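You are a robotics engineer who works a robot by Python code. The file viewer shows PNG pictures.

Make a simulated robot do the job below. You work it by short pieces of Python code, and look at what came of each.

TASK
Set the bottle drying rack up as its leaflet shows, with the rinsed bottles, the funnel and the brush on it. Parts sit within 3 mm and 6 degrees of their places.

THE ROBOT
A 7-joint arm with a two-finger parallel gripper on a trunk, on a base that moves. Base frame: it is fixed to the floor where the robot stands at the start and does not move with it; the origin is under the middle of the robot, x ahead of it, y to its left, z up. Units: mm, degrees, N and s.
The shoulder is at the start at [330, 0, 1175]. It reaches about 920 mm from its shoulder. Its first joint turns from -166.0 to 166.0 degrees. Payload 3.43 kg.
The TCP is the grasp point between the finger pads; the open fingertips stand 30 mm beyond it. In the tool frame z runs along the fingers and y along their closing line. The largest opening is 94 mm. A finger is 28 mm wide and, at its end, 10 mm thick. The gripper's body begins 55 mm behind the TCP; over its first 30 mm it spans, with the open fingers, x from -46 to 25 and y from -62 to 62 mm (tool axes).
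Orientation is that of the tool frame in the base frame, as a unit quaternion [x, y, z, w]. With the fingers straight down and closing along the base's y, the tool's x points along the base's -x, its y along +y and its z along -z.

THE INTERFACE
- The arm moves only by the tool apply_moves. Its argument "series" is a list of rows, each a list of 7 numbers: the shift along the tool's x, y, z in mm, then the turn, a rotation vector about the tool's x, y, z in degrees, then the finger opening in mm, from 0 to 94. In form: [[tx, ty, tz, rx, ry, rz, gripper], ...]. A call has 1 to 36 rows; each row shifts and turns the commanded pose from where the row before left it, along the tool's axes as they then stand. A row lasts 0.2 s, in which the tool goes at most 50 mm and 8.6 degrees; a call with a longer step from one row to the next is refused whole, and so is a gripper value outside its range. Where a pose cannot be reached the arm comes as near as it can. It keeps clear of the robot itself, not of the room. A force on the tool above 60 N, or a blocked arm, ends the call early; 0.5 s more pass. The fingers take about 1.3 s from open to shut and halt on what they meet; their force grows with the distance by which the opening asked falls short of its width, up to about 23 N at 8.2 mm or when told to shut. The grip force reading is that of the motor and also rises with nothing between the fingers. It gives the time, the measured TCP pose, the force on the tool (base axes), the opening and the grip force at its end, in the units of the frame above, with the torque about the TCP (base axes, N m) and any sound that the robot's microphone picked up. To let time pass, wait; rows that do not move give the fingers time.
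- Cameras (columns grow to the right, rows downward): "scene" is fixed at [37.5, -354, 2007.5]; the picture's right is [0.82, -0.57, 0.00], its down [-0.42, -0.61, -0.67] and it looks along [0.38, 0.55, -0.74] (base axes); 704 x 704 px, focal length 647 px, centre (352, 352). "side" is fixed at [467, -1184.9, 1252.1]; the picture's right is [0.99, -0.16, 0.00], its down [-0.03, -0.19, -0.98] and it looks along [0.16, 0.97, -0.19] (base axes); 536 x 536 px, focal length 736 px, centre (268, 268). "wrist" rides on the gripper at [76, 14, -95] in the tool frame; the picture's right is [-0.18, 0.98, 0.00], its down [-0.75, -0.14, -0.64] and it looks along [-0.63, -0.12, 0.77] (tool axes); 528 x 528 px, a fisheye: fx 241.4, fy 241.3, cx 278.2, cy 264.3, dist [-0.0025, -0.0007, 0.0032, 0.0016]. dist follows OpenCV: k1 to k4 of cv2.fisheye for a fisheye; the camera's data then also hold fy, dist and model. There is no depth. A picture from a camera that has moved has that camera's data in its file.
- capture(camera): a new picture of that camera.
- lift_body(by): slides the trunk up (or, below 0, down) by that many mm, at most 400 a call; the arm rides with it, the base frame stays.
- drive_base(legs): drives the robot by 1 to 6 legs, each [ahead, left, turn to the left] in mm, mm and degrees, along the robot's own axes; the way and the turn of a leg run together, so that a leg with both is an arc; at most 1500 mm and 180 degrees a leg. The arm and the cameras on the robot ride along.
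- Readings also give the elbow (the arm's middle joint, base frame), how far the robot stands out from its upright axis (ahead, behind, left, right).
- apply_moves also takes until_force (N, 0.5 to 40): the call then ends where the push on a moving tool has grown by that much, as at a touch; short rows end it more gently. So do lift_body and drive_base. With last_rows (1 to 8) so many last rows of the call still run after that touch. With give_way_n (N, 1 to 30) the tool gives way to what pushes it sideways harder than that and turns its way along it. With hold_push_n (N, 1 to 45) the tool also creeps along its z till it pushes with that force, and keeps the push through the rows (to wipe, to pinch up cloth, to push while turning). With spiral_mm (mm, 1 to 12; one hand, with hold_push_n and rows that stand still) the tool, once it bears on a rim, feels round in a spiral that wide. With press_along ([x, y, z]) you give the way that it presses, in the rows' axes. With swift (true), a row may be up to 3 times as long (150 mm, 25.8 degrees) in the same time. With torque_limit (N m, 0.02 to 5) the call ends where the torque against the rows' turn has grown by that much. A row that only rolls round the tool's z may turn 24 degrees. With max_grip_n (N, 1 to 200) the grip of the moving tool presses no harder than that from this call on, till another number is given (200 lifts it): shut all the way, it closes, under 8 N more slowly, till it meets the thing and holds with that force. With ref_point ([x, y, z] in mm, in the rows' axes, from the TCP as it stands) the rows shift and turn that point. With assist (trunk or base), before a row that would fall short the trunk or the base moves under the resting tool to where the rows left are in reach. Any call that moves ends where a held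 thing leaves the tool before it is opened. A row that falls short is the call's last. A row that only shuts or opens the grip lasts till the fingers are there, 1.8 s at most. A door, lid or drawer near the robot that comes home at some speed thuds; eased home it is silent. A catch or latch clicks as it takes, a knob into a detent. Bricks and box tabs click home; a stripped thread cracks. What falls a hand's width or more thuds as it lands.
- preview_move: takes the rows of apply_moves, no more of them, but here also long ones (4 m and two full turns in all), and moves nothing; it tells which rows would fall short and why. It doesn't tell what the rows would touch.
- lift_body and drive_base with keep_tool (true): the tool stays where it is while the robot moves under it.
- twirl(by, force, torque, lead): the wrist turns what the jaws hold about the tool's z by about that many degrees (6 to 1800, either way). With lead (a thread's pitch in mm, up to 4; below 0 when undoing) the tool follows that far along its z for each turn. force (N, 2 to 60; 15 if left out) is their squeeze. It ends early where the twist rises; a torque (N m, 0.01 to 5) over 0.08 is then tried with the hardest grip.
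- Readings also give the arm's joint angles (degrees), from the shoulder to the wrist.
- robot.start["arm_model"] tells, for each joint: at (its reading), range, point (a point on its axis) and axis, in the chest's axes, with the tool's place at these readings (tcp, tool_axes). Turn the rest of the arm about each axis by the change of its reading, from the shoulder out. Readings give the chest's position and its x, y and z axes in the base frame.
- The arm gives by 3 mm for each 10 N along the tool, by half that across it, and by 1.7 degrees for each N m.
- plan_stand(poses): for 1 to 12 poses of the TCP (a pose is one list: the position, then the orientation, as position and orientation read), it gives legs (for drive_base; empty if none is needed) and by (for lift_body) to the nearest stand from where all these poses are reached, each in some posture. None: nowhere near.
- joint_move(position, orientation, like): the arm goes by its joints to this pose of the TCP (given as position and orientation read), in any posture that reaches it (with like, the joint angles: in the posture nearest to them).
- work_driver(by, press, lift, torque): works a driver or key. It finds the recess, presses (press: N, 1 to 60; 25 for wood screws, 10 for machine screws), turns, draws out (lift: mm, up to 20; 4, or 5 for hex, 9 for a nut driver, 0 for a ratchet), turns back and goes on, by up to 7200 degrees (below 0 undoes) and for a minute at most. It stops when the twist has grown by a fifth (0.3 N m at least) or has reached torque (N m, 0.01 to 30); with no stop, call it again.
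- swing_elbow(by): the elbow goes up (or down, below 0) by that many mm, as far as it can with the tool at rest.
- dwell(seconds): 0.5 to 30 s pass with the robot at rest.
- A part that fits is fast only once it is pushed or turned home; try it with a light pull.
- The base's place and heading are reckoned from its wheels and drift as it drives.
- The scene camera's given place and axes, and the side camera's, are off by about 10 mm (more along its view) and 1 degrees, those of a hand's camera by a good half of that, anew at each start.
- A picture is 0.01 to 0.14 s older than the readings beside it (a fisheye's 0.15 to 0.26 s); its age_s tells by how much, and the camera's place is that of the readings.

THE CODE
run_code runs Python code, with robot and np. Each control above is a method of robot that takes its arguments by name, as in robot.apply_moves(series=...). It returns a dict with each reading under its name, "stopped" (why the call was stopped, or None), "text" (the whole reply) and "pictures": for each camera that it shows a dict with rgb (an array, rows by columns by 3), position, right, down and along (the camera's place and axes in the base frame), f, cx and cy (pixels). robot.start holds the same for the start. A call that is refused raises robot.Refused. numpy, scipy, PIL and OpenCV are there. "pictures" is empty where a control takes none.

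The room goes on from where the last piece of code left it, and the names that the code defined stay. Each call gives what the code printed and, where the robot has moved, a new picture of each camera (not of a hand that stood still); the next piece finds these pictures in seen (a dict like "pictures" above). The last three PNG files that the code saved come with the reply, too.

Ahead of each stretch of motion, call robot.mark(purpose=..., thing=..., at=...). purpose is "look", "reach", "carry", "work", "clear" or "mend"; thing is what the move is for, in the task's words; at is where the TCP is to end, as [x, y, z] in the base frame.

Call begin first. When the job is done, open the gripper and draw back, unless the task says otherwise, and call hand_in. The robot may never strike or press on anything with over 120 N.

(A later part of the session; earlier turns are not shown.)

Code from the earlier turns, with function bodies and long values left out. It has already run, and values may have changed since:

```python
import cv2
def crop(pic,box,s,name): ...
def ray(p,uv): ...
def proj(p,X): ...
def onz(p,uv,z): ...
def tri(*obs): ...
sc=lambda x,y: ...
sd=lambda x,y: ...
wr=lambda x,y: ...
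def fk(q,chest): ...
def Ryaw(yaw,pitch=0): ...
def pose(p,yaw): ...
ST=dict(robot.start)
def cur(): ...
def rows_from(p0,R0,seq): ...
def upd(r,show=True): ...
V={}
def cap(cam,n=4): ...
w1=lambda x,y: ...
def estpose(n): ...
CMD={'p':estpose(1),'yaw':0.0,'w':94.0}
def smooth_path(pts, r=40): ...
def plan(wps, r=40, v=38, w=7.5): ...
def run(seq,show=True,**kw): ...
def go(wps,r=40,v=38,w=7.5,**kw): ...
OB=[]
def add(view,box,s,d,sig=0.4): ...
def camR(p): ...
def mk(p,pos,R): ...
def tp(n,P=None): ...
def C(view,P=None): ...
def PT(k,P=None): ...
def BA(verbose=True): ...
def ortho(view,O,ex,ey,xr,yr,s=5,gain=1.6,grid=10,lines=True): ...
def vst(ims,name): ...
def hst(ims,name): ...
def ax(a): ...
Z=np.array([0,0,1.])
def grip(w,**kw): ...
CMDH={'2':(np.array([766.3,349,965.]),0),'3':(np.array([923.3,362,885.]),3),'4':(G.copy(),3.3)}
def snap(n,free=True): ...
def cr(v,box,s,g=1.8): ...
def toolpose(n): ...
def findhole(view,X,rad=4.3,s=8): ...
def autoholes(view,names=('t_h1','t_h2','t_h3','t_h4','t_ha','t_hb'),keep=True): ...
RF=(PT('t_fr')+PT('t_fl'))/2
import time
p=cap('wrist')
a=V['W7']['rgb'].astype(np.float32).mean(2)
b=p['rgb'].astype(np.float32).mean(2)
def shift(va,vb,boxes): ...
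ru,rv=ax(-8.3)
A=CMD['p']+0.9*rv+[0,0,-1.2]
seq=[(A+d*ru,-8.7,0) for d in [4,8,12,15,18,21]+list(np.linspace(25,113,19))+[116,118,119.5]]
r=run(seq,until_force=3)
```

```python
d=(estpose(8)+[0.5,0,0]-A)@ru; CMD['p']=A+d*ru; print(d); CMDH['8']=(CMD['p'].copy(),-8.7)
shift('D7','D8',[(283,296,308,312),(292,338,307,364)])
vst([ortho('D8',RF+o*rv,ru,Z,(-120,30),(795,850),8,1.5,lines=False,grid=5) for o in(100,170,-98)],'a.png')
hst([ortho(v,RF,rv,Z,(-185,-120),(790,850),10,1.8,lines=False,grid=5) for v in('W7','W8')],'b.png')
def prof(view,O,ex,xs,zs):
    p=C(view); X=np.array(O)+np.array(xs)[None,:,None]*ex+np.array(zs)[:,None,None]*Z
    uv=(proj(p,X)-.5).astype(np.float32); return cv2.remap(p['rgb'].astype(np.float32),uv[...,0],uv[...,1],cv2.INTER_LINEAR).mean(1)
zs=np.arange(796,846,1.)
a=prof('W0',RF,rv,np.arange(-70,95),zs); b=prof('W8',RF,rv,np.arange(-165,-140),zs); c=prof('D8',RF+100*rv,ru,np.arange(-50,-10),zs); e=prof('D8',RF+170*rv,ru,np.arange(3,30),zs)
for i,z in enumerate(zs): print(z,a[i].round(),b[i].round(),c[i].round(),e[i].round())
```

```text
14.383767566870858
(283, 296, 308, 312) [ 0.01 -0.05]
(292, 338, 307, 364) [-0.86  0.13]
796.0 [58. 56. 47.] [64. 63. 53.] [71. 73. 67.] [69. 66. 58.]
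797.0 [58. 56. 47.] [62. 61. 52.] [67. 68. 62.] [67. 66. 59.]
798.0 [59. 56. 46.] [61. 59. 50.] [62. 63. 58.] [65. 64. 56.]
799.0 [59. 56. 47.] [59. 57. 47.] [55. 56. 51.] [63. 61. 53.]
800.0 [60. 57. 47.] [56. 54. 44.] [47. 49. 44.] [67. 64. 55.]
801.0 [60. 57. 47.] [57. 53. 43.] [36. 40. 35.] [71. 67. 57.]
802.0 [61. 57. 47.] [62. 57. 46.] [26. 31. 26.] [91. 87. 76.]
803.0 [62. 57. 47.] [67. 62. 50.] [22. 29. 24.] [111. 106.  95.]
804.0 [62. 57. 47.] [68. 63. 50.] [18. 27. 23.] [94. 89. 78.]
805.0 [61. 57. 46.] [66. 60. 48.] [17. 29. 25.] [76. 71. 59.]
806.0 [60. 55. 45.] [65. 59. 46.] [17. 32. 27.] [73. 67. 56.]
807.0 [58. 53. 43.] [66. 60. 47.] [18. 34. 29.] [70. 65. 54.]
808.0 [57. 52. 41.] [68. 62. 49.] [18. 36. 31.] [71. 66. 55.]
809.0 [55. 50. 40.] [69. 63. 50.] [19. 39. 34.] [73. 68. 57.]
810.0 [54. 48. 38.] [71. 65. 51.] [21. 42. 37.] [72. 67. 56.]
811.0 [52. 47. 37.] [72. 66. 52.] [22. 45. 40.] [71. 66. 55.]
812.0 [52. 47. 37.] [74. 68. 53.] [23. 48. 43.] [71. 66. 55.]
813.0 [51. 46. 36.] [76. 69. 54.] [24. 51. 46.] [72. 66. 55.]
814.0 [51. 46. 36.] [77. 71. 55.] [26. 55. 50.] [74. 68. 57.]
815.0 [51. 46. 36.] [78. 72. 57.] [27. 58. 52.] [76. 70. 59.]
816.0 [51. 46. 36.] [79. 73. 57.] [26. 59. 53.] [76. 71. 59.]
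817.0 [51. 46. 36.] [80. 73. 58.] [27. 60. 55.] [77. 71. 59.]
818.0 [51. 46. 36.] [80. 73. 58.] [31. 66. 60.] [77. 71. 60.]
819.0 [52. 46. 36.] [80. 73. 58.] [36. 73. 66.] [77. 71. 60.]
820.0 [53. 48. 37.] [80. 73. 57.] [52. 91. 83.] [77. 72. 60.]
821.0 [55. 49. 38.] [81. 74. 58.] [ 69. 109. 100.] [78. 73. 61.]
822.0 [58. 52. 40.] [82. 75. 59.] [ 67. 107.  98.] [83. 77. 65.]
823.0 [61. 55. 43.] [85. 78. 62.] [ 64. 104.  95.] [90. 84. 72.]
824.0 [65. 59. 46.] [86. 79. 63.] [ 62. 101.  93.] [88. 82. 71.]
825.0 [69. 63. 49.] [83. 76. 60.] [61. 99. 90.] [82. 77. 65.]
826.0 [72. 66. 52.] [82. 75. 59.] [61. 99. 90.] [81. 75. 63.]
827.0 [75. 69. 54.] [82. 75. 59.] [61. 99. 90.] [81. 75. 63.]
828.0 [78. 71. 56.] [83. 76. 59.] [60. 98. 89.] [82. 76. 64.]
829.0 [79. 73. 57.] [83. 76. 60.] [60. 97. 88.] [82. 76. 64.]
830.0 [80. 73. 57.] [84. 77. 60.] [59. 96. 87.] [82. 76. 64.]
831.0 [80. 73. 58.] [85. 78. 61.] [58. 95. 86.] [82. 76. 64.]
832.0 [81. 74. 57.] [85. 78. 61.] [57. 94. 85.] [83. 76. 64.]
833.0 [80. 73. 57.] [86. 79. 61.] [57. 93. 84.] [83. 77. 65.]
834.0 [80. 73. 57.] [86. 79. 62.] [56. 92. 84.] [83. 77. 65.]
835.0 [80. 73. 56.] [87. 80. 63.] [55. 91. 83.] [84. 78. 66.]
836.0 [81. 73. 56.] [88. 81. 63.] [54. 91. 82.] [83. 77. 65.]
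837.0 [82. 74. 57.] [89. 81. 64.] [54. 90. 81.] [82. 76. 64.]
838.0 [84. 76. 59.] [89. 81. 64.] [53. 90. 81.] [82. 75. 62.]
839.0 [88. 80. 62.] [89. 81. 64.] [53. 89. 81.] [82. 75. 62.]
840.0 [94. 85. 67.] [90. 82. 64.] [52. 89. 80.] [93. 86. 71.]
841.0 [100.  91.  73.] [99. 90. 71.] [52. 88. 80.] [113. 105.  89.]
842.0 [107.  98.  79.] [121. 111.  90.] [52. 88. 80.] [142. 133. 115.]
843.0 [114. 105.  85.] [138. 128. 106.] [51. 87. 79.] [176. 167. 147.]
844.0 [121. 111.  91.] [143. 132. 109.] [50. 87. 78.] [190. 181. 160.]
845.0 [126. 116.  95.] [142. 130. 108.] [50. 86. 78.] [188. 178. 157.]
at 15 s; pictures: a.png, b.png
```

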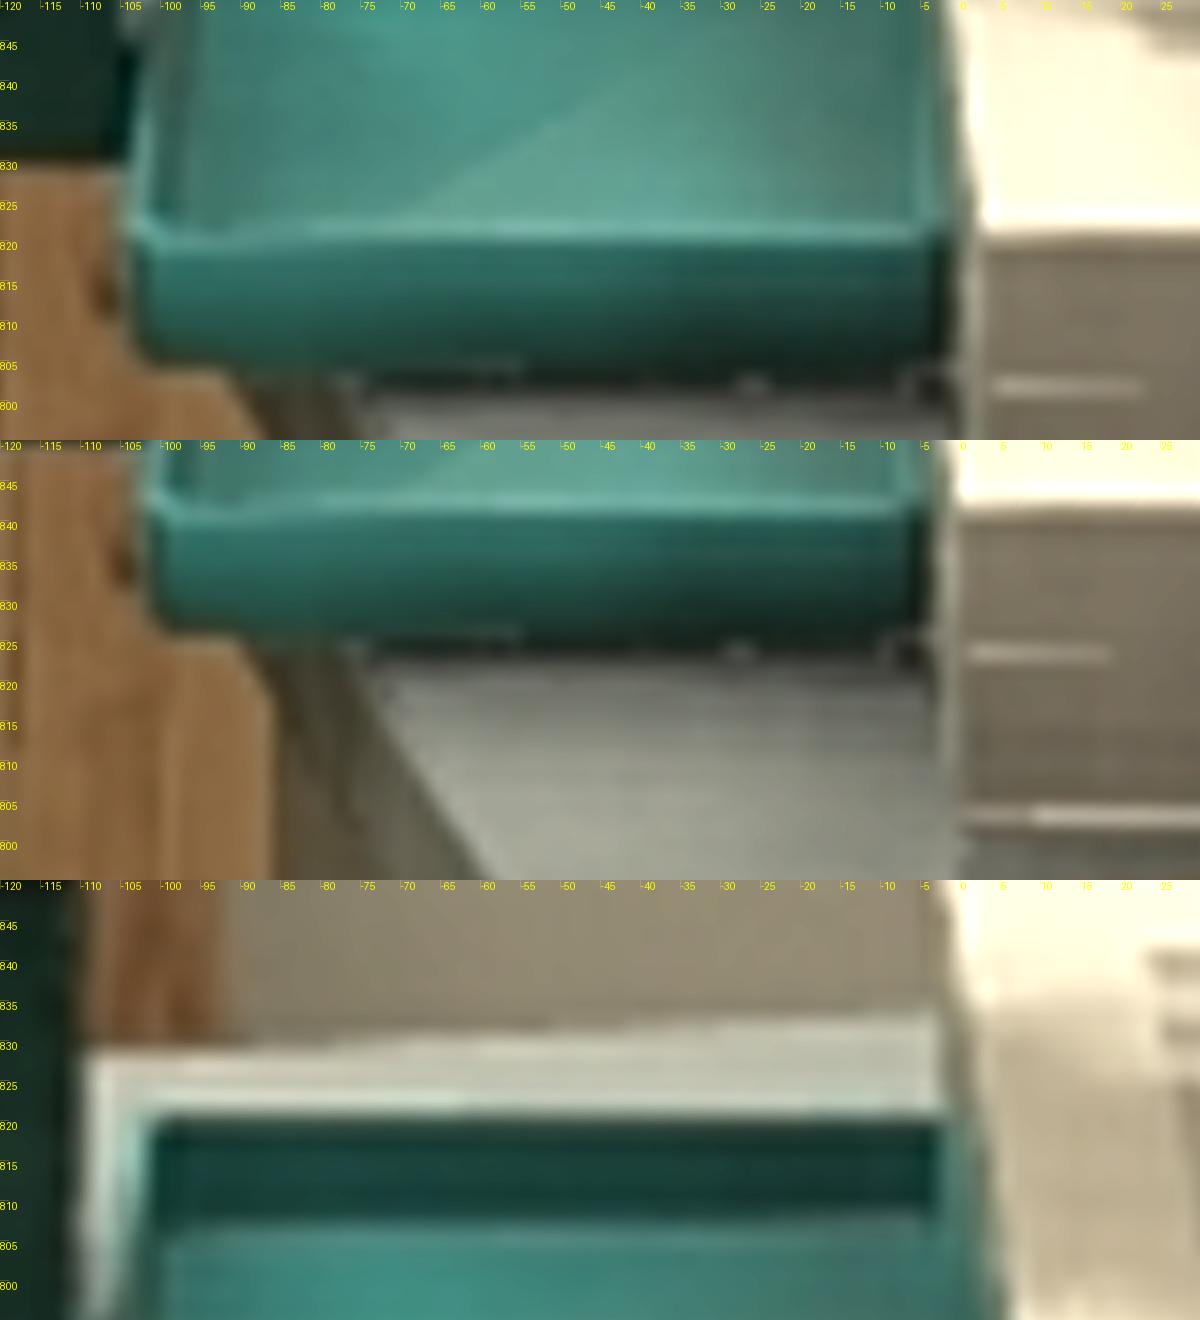

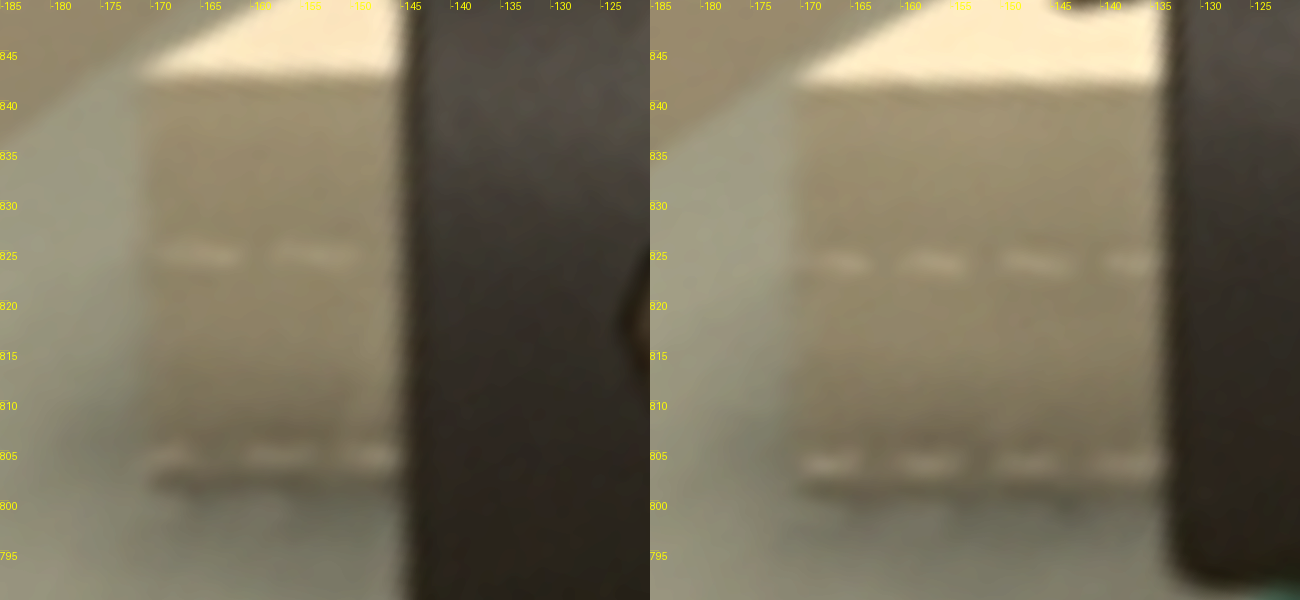

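```python
r=robot.apply_moves(series=[[0,0,0,0,0,0,0]]*3,hold_push_n=8,spiral_mm=2.5,press_along=[-1,0,0]); upd(r)
print((cur()[0]-A)@ru,(cur()[0]-A)@rv,(cur()[0]-A)[2])
snap(9,False)
cr('D9',(215,300,325,380),12,1.3).save('b.png')
cr('W9',(0,100,528,380),2.6).save('a.png')
```

```text
time_s: 26.7 | position: [708.1, 343.1, 838.3] | orientation: [0.075, 0.997, 0.0, 0.001] | ft_force: [0.3, 0.5, 1.1] | mean force: [-0.12, 0.72, 1.06] | wrist_torque: [0.04, -0.02, 0.05] | width: 25.3 | finger_force: 22.8 | joint angles: [5.7, 80.1, -101.6, 106.3, -103.0, 81.8, -68.8] | joints allow a turn about the tool's z of: [250.0, -100.0]
94.25861330567881 1.720148767678808 2.2999999999999545
snap 9 reading-cmd [ 78.64 -12.49   1.42]
at 27 s; pictures: scene, wrist, side, b.png, a.png
```

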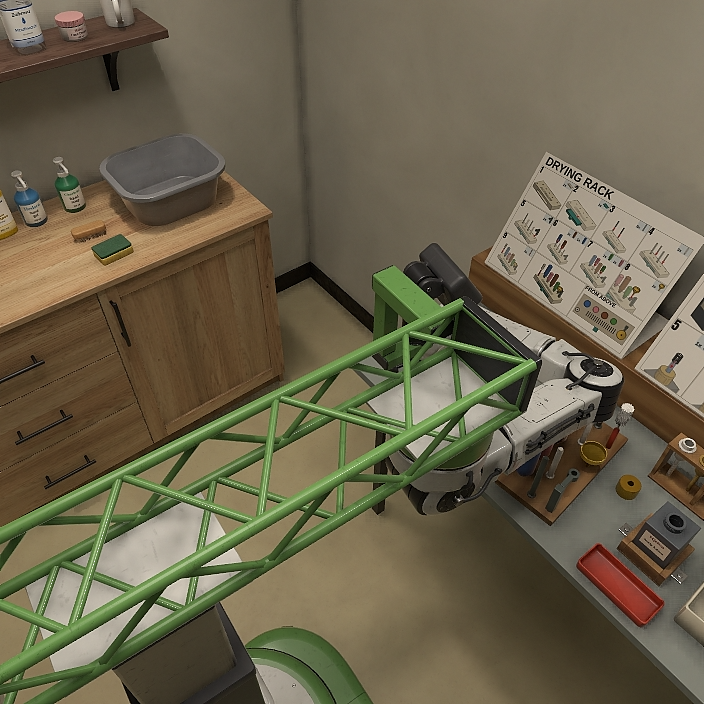

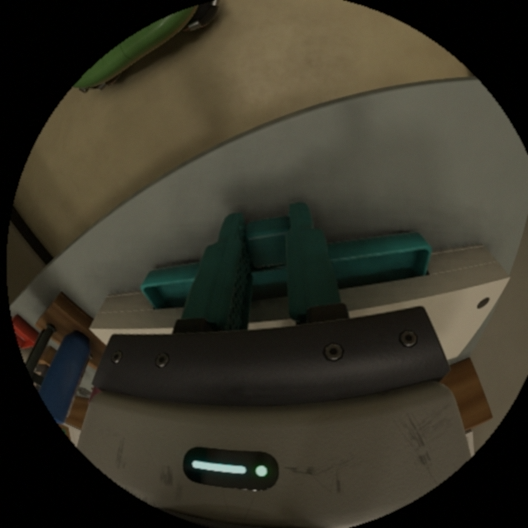

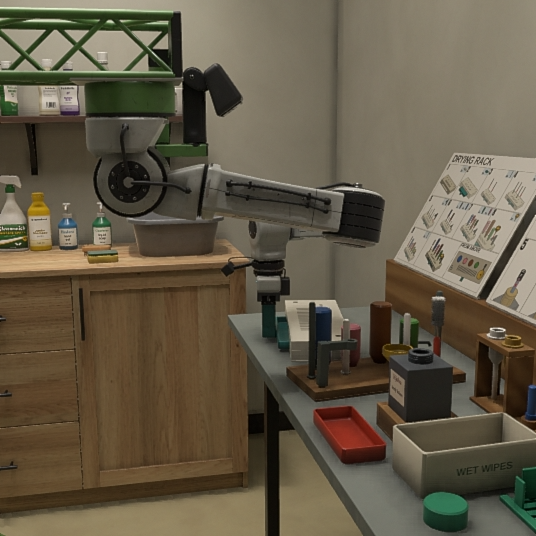

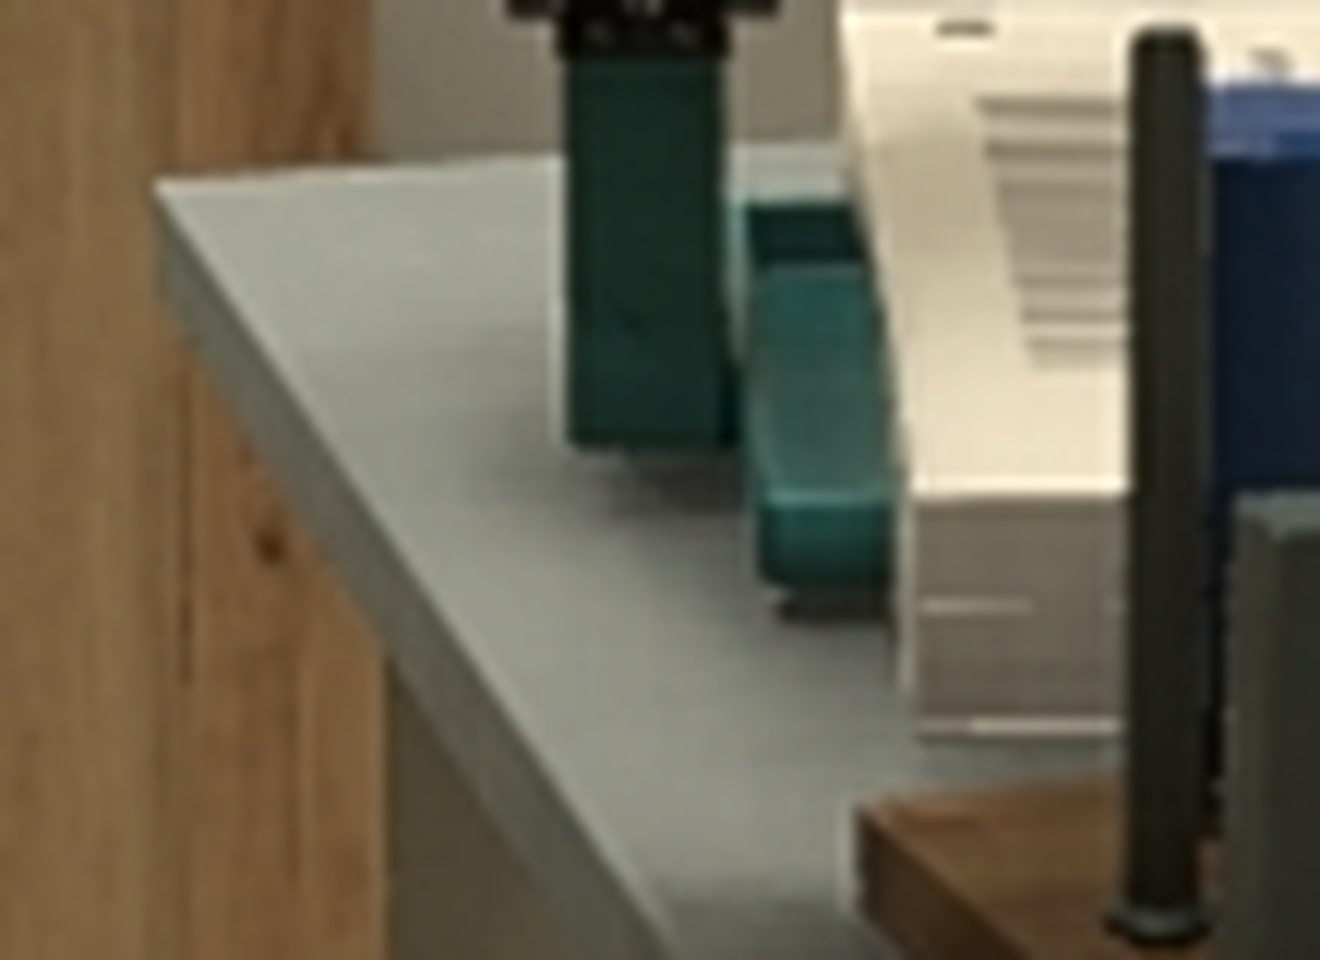

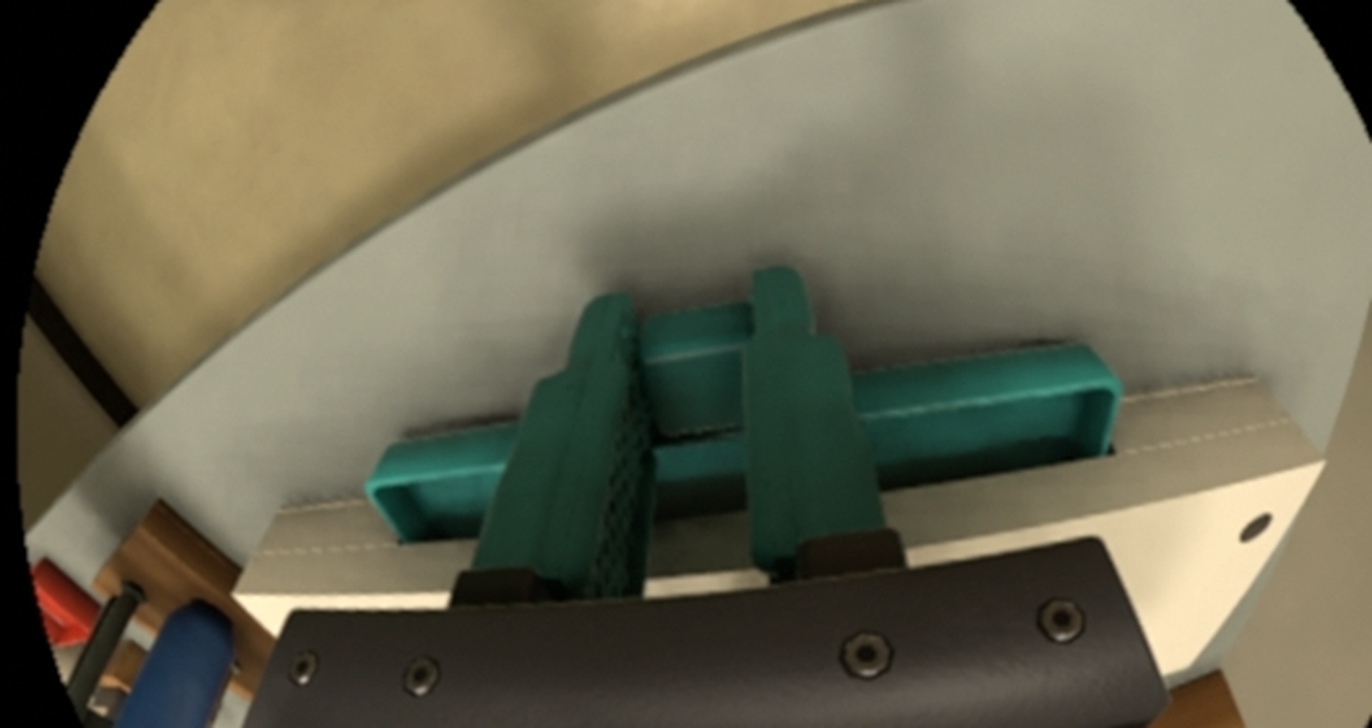

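```python
CMD['p']=estpose(9)+[0.3,0,-0.3]
B=CMD['p'].copy()
seq=[(B+d*ru,-8.7,0) for d in [4,9,14,18,21,23,24.5,26,27,28,29,30,31,32]]
r=run(seq,until_force=8)
print((cur()[0]-A)@ru,(cur()[0]-A)@rv,(cur()[0]-A)[2])
snap(10,False)
cr('D10',(215,300,325,380),12,1.3).save('b.png')
cr('W10',(0,100,528,380),2.6).save('a.png')
```

```text
time_s: 29.5 | position: [733.2, 339.7, 838.4] | orientation: [0.074, 0.997, 0.001, -0.003] | ft_force: [1.2, 0.4, 1.5] | wrist_torque: [0.02, -0.01, 0.01] | width: 25.3 | finger_force: 22.8 | joint angles: [7.3, 80.6, -101.4, 103.3, -101.7, 81.1, -73.5] | joints allow a turn about the tool's z of: [260.0, -100.0] | stopped in row 11: the force on the tool changed by as much as was asked; the commanded pose now lies on the row's line, as far along as the tool got
cmd [739.91 339.22 837.12] -8.7 err [-6.71  0.48  1.28] [0.14 0.33 0.21] stopped stopped in row 11: the force on the tool changed by as much as was asked; the commanded pose now lies on the row's line, as far along as the tool got
119.58652169471328 1.4611958053889054 2.3999999999999773
snap 10 reading-cmd [-6.76  1.17  1.13]
at 29 s; pictures: scene, wrist, side, b.png, a.png
```

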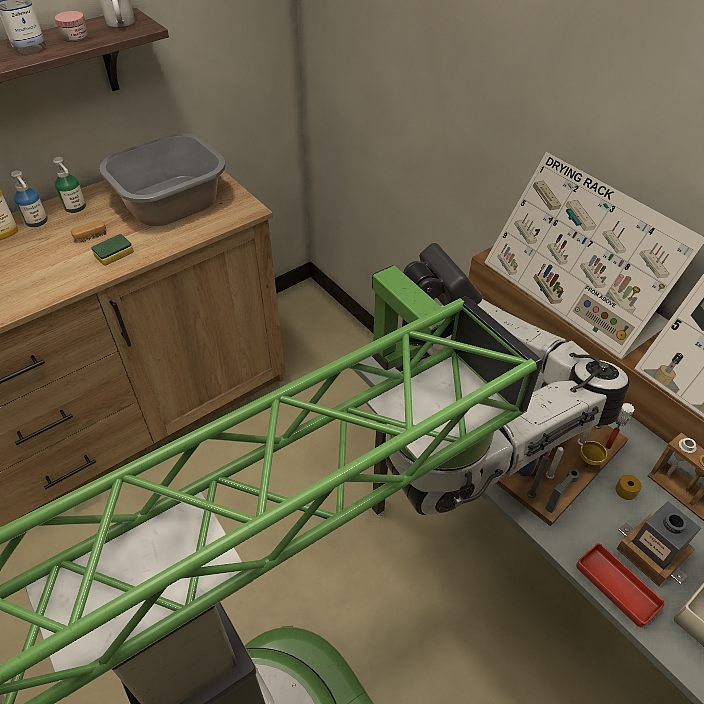

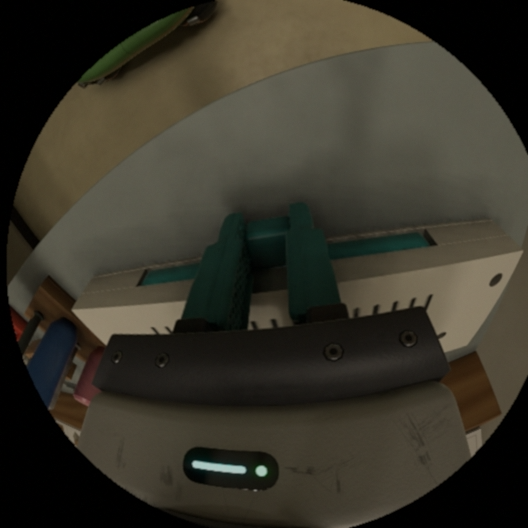

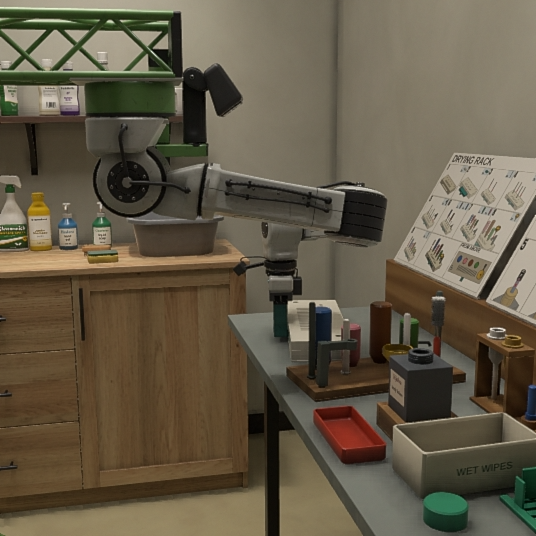

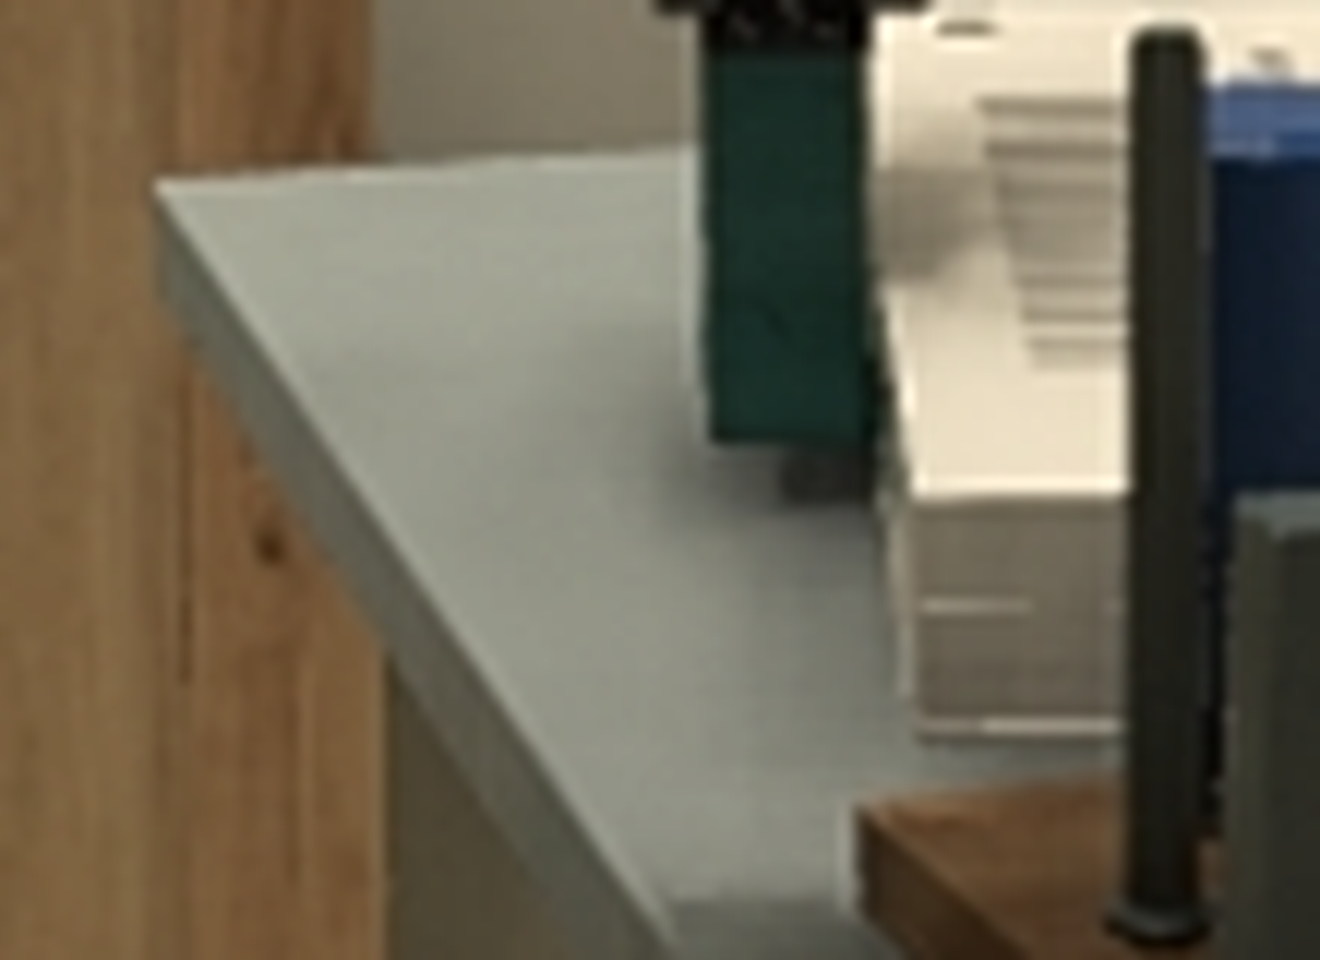

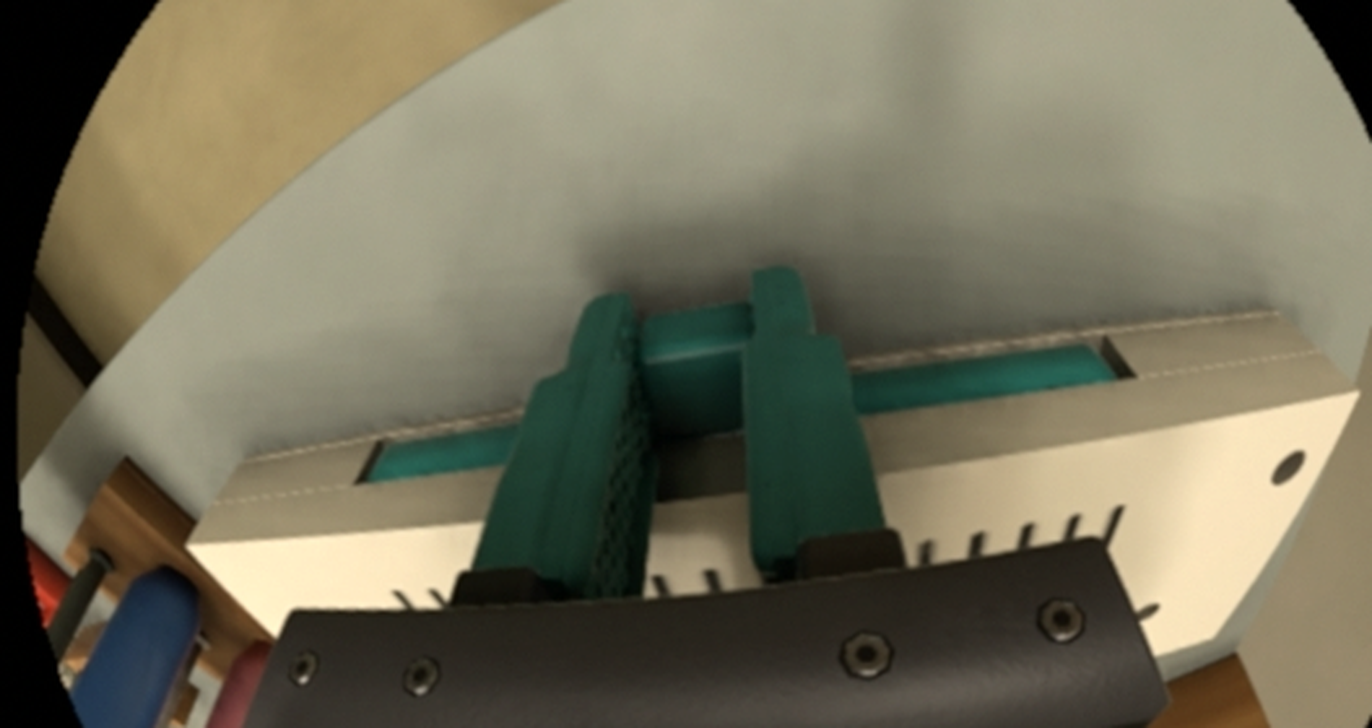

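```python
CMD['p']=B+((estpose(10)-B)@ru+0.3)*ru
add('W10',(0,100),2.6,dict(t_fl=(1360,391,.5),t_fr=(186,544,.5),t_hb=(1289,467,.4),g_fl=(1277,310,.8),g_fr=(247,456,.8),t_s16a=(1122,506,.6),t_s1a=(395,591,.6)))
robot.mark(purpose='clear',thing='drip tray',at=list(CMD['p']-10*ru+[0,0,60]))
grip(42)
robot.mark(purpose='reach',thing='long peg',at=[733,21,935])
def go(wps,r=40,v=38,w=7.5,still=1,**kw):
    seq=plan(wps,r,v,w); seq+= [seq[-1]]*still
    t=robot.preview_move(series=rows_from(CMD['p'],Ryaw(CMD['yaw']),[(p,Ryaw(y),g) for p,y,g in seq]))['text']
    if 'every row is in reach' not in t: raise Exception(t)
    return run(seq,**kw)
go([(CMD['p']-12*ru+[0,0,70],-8.7,42),((735,140,1020),-75,42)],r=30)
snap(11); print(ST['elbow'])
cr('W11',(60,60,480,350),3.5).save('a.png')
cr('S11',(480,370,660,530),7,1.2).save('b.png')
```

```text
time_s: 30.4 | position: [733.0, 338.2, 837.5] | orientation: [0.074, 0.997, 0.001, -0.003] | ft_force: [-0.3, -0.3, -0.3] | mean force: [0.16, 0.47, 0.88] | wrist_torque: [0.0, -0.01, 0.02] | width: 42.1 | finger_force: 0.0 | joint angles: [7.4, 80.4, -101.6, 103.4, -101.8, 81.0, -73.5] | joints allow a turn about the tool's z of: [260.0, -100.0]
cmd [733.42 340.17 837.12] -8.7 err [-0.42 -1.97  0.38] [0.14 0.33 0.21] stopped None
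time_s: 33.5 | position: [735.7, 138.8, 1021.1] | orientation: [0.61, 0.793, 0.0, -0.001] | ft_force: [0.1, -0.3, 0.6] | wrist_torque: [0.02, -0.06, 0.02] | width: 42.1 | finger_force: 0.1 | joint angles: [42.9, 95.6, -83.1, 127.7, -81.2, 91.9, -19.5] | joints allow a turn about the tool's z of: [190.0, -150.0]
cmd [ 735.  140. 1020.] -75.0 err [ 0.7 -1.2  1.1] [ 0.07  0.09 -0.14] stopped None
snap 11 reading-cmd [ 0.26 -0.6   0.45]
[737.0, -189.6, 1207.9]
at 33 s; pictures: scene, wrist, side, a.png, b.png
```

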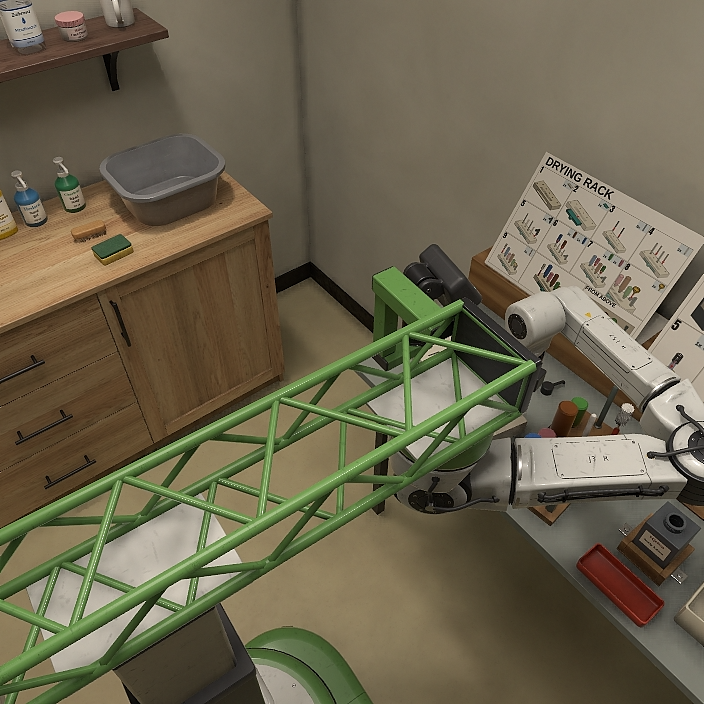

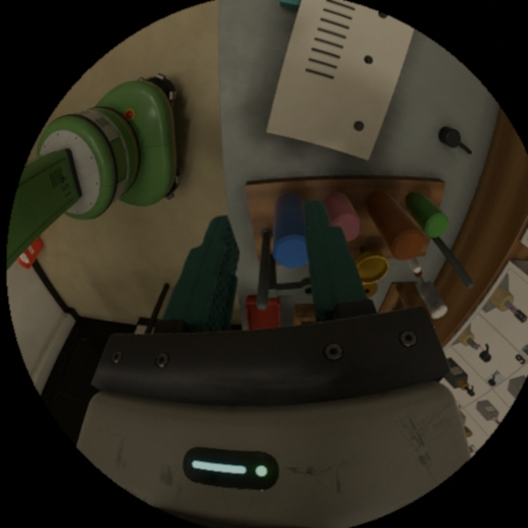

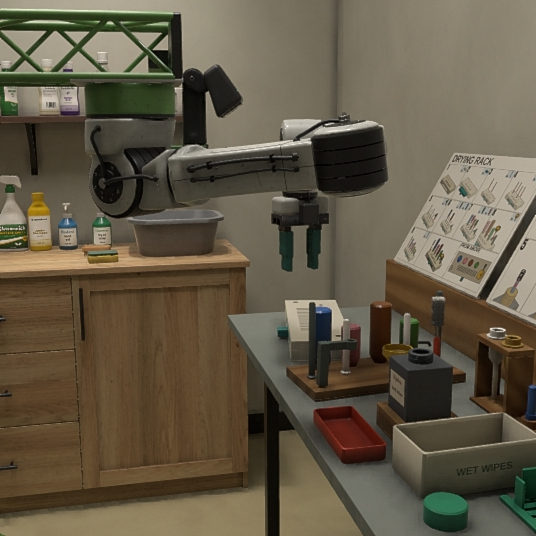

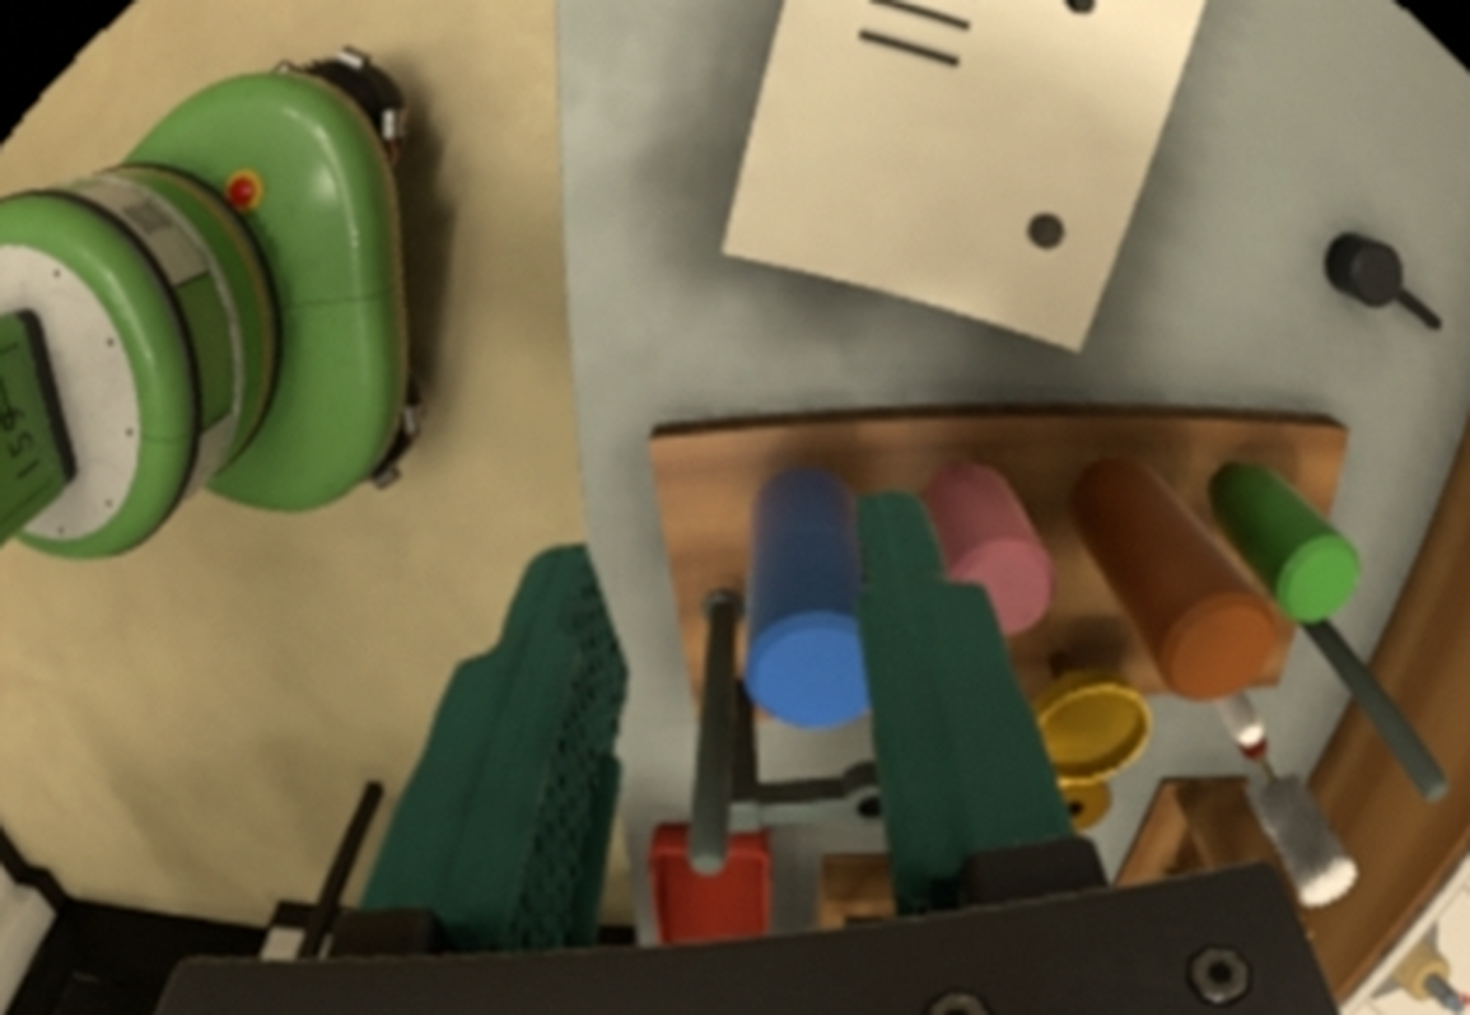

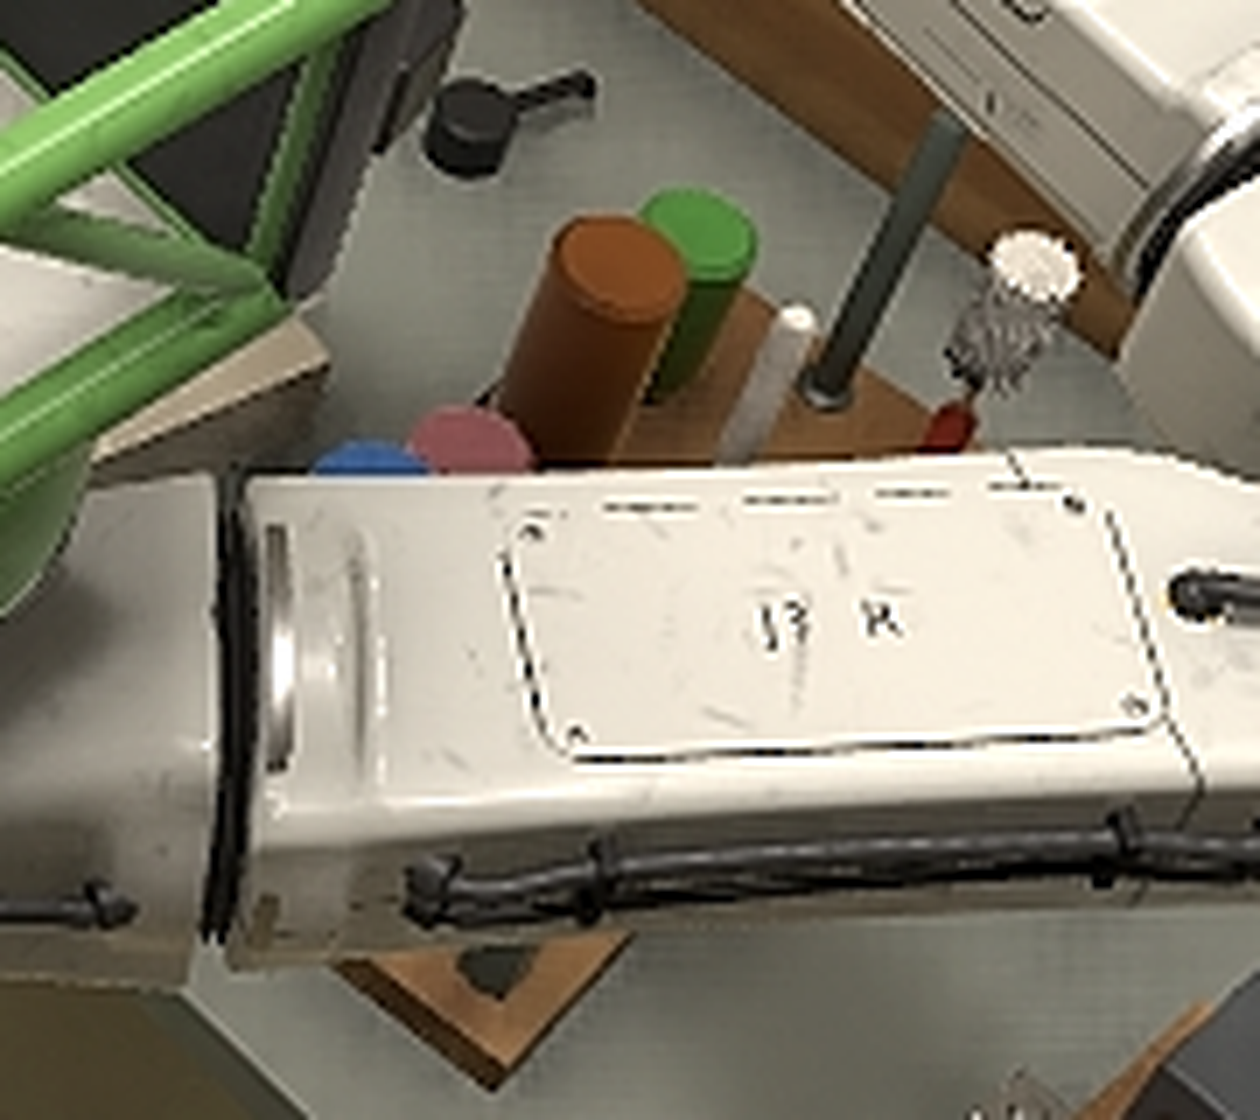

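```python
add('W11',(60,60),3.5,dict(t_fr=(722,251),t_br=(1080,352),t_ha=(1046,230),t_s1a=(861,35),t_s1b=(958,63),b_nl=(650,438),b_fl=(1348,430),b_fr=(1280,684,.7),L1top=(707,858),L1bot=(722,605,.6),L2top=(1434,787),S2top=(1250,734),brushtop=(1327,881,.7),funnel=(1094,733,.7),ring=(873,807,.8),blue=(815,678,.7),pink=(1003,587,.7),brown=(1224,654),green=(1321,581),FL=(585,545),FR=(856,497),FLf=(628,672)))
add('S11',(480,370),7,dict(brown=(620,265),green=(699,230),t_br=(331,362)))
add('D0',(275,290),11,dict(blue=(520,211,.8),pink=(846,400,.8)))
add('D0',(350,285),11,dict(brown=(341,203,.6),green=(655,384,.6)))
OB[:]=[o for o in OB if not(o[1]=='b_nl' and o[0] in('W1','W2'))]
BA()
```

```text
rms px 0.2732460078100453
  big W0 g_fr [-1.21  0.3 ]
  big W6 t_bl [-1.77  0.72]
  big D0 blue [-1.4   0.28]
W [-3.25  4.07  5.56  0.19 -0.7  -0.36] +- [0.45 0.29 0.9  0.09 0.1  0.11]
S [  9.48  22.14 -19.53   0.3   -0.19   0.22] +- [5.38 5.69 6.51 0.22 0.27 0.18]
D [-3.13  9.87 -1.24  0.21  0.28  0.07] +- [3.46 4.05 2.78 0.1  0.12 0.13]
F [-0.52  1.   -0.2  -0.31] +- [0.2  0.18 0.7  1.4 ]
zt [842.6] +- [0.96]
zg [801.23] +- [1.11]
zb [816.14] +- [1.13]
v0 [-0.06  0.95  0.26  0.   -0.04  0.16] +- [0.83 0.99 0.51 0.09 0.09 0.15]
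pt_fr [724.88 171.11] +- [0.5  0.54]
pt_br [843.67 152.4 ] +- [0.65 0.63]
pt_h2 [840.03 388.04] +- [0.5  0.33]
pt_h3 [831.19 328.7 ] +- [0.48 0.34]
pt_h4 [822.34 269.28] +- [0.51 0.45]
pt_ha [823.81 191.17] +- [0.54 0.53]
pt_s1a [759.28 244.04] +- [0.47 0.45]
pt_s1b [788.59 239.66] +- [0.5  0.48]
pg_fr [725.49 173.81] +- [0.71 1.26]
pslotR [734.82 240.42 822.95] +- [1.26 1.59 3.37]
pb_nr [723.56 -40.66] +- [0.96 1.21]
pb_fl [986.97 141.47] +- [1.07 0.92]
pg_tc [642.15 557.19] +- [0.95 1.26]
v1 [-0.05 -0.09  0.06 -0.02 -0.01  0.04] +- [0.45 0.45 0.47 0.08 0.08 0.08]
pt_fl [774.53 506.92] +- [0.67 0.57]
pt_s16a [786.23 426.77] +- [0.6  0.45]
pt_s16b [815.79 422.34] +- [0.55 0.39]
pslotL [765.9  439.32 818.88] +- [ 3.74  3.07 10.64]
ptabR [952.54 355.67 817.11] +- [1.9  0.65 2.43]
ptabL [950.62 379.85 818.02] +- [2.24 0.53 2.87]
v2 [ 0.32 -0.33 -0.22 -0.02  0.01 -0.03] +- [0.35 0.35 0.35 0.08 0.09 0.07]
pt_bl [893.57 489.87] +- [0.67 0.59]
v3 [-2.29  0.3   0.93  0.03  0.06  0.02] +- [0.39 0.33 0.38 0.09 0.1  0.07]
pg_bfl [986.17 142.19] +- [1.59 2.19]
pt_h1 [848.87 447.48] +- [0.56 0.41]
pg_bnr [724.11 -42.52] +- [1.02 1.33]
pb_fr [1010.29    6.67] +- [1.27 1.28]
pL1top [732.74  25.64 953.59] +- [0.7  1.2  1.23]
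pL1bot [732.21  24.32 820.09] +- [0.82 1.04 1.24]
pS1top [796.74  35.47 918.08] +- [1.41 1.84 1.7 ]
pS1bot [796.89  34.47 821.72] +- [1.   1.29 1.37]
pS2top [914.82  55.37 917.83] +- [1.06 0.99 1.29]
pL2top [978.73  66.49 953.16] +- [1.27 1.01 1.25]
pbrushtop [957.27  17.06 953.21] +- [1.27 1.22 1.34]
pring [792.99 -11.04 894.09] +- [0.9  1.12 1.2 ]
pfunnel [883.18  10.03 868.85] +- [1.14 1.22 1.42]
pt_hb [795.7  485.76] +- [0.65 0.53]
pb_nl [701.07  94.93] +- [0.69 0.83]
v6 [ 0.9   0.23 -0.88  0.   -0.05 -0.04] +- [0.38 0.33 0.44 0.09 0.1  0.08]
v7 [-0.2   0.48 -0.05 -0.02  0.02  0.08] +- [0.49 0.53 0.45 0.1  0.1  0.1 ]
pg_fl [776.2  507.92] +- [1.18 1.11]
v4 [-0.14 -0.34 -0.07  0.    0.01 -0.04] +- [0.42 0.37 0.4  0.1  0.1  0.09]
v10 [ 0.21 -0.02 -0.25  0.01  0.01  0.01] +- [0.36 0.37 0.34 0.08 0.1  0.08]
v11 [ 0.16 -0.3   0.34 -0.02 -0.01 -0.03] +- [0.46 0.48 0.51 0.09 0.09 0.09]
pblue [759.71  73.59 928.14] +- [0.88 1.36 1.6 ]
ppink [819.6   85.33 890.14] +- [1.02 1.21 1.64]
pbrown [878.87  94.35 928.85] +- [0.89 0.81 1.22]
pgreen [937.49 104.67 891.32] +- [1.04 0.82 1.29]
at 33 s; pictures: none, as the robot has not moved
```

```python
bu,bv=ax(9.5)
G=np.array([732.5,25.0,932])
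robot.mark(purpose='reach',thing='long peg',at=list(G))
go([(G+[0,0,80],-80.5,36),(G,-80.5,36)],r=25,v=32)
snap(12); print(ST['elbow'])
cr('W12',(60,30,480,350),3.4,1.6).save('a.png')
cr('D12',(265,260,385,400),8,1.4).save('b.png')
```

```text
time_s: 35.6 | position: [732.4, 21.6, 932.3] | orientation: [0.646, 0.764, 0.0, 0.001] | ft_force: [0.4, 0.2, -0.1] | wrist_torque: [-0.03, -0.02, 0.0] | width: 36.2 | finger_force: 0.1 | joint angles: [65.7, 86.8, -93.8, 132.1, -95.0, 89.4, -32.8] | joints allow a turn about the tool's z of: [210.0, -140.0]
cmd [732.5  25.  932. ] -80.5 err [-0.1 -3.4  0.3] [-0.07 -0.09  0.07] stopped None
snap 12 reading-cmd [ 0.29 -2.57  0.05]
[626.4, -288.7, 1144.5]
at 36 s; pictures: scene, wrist, side, a.png, b.png
```

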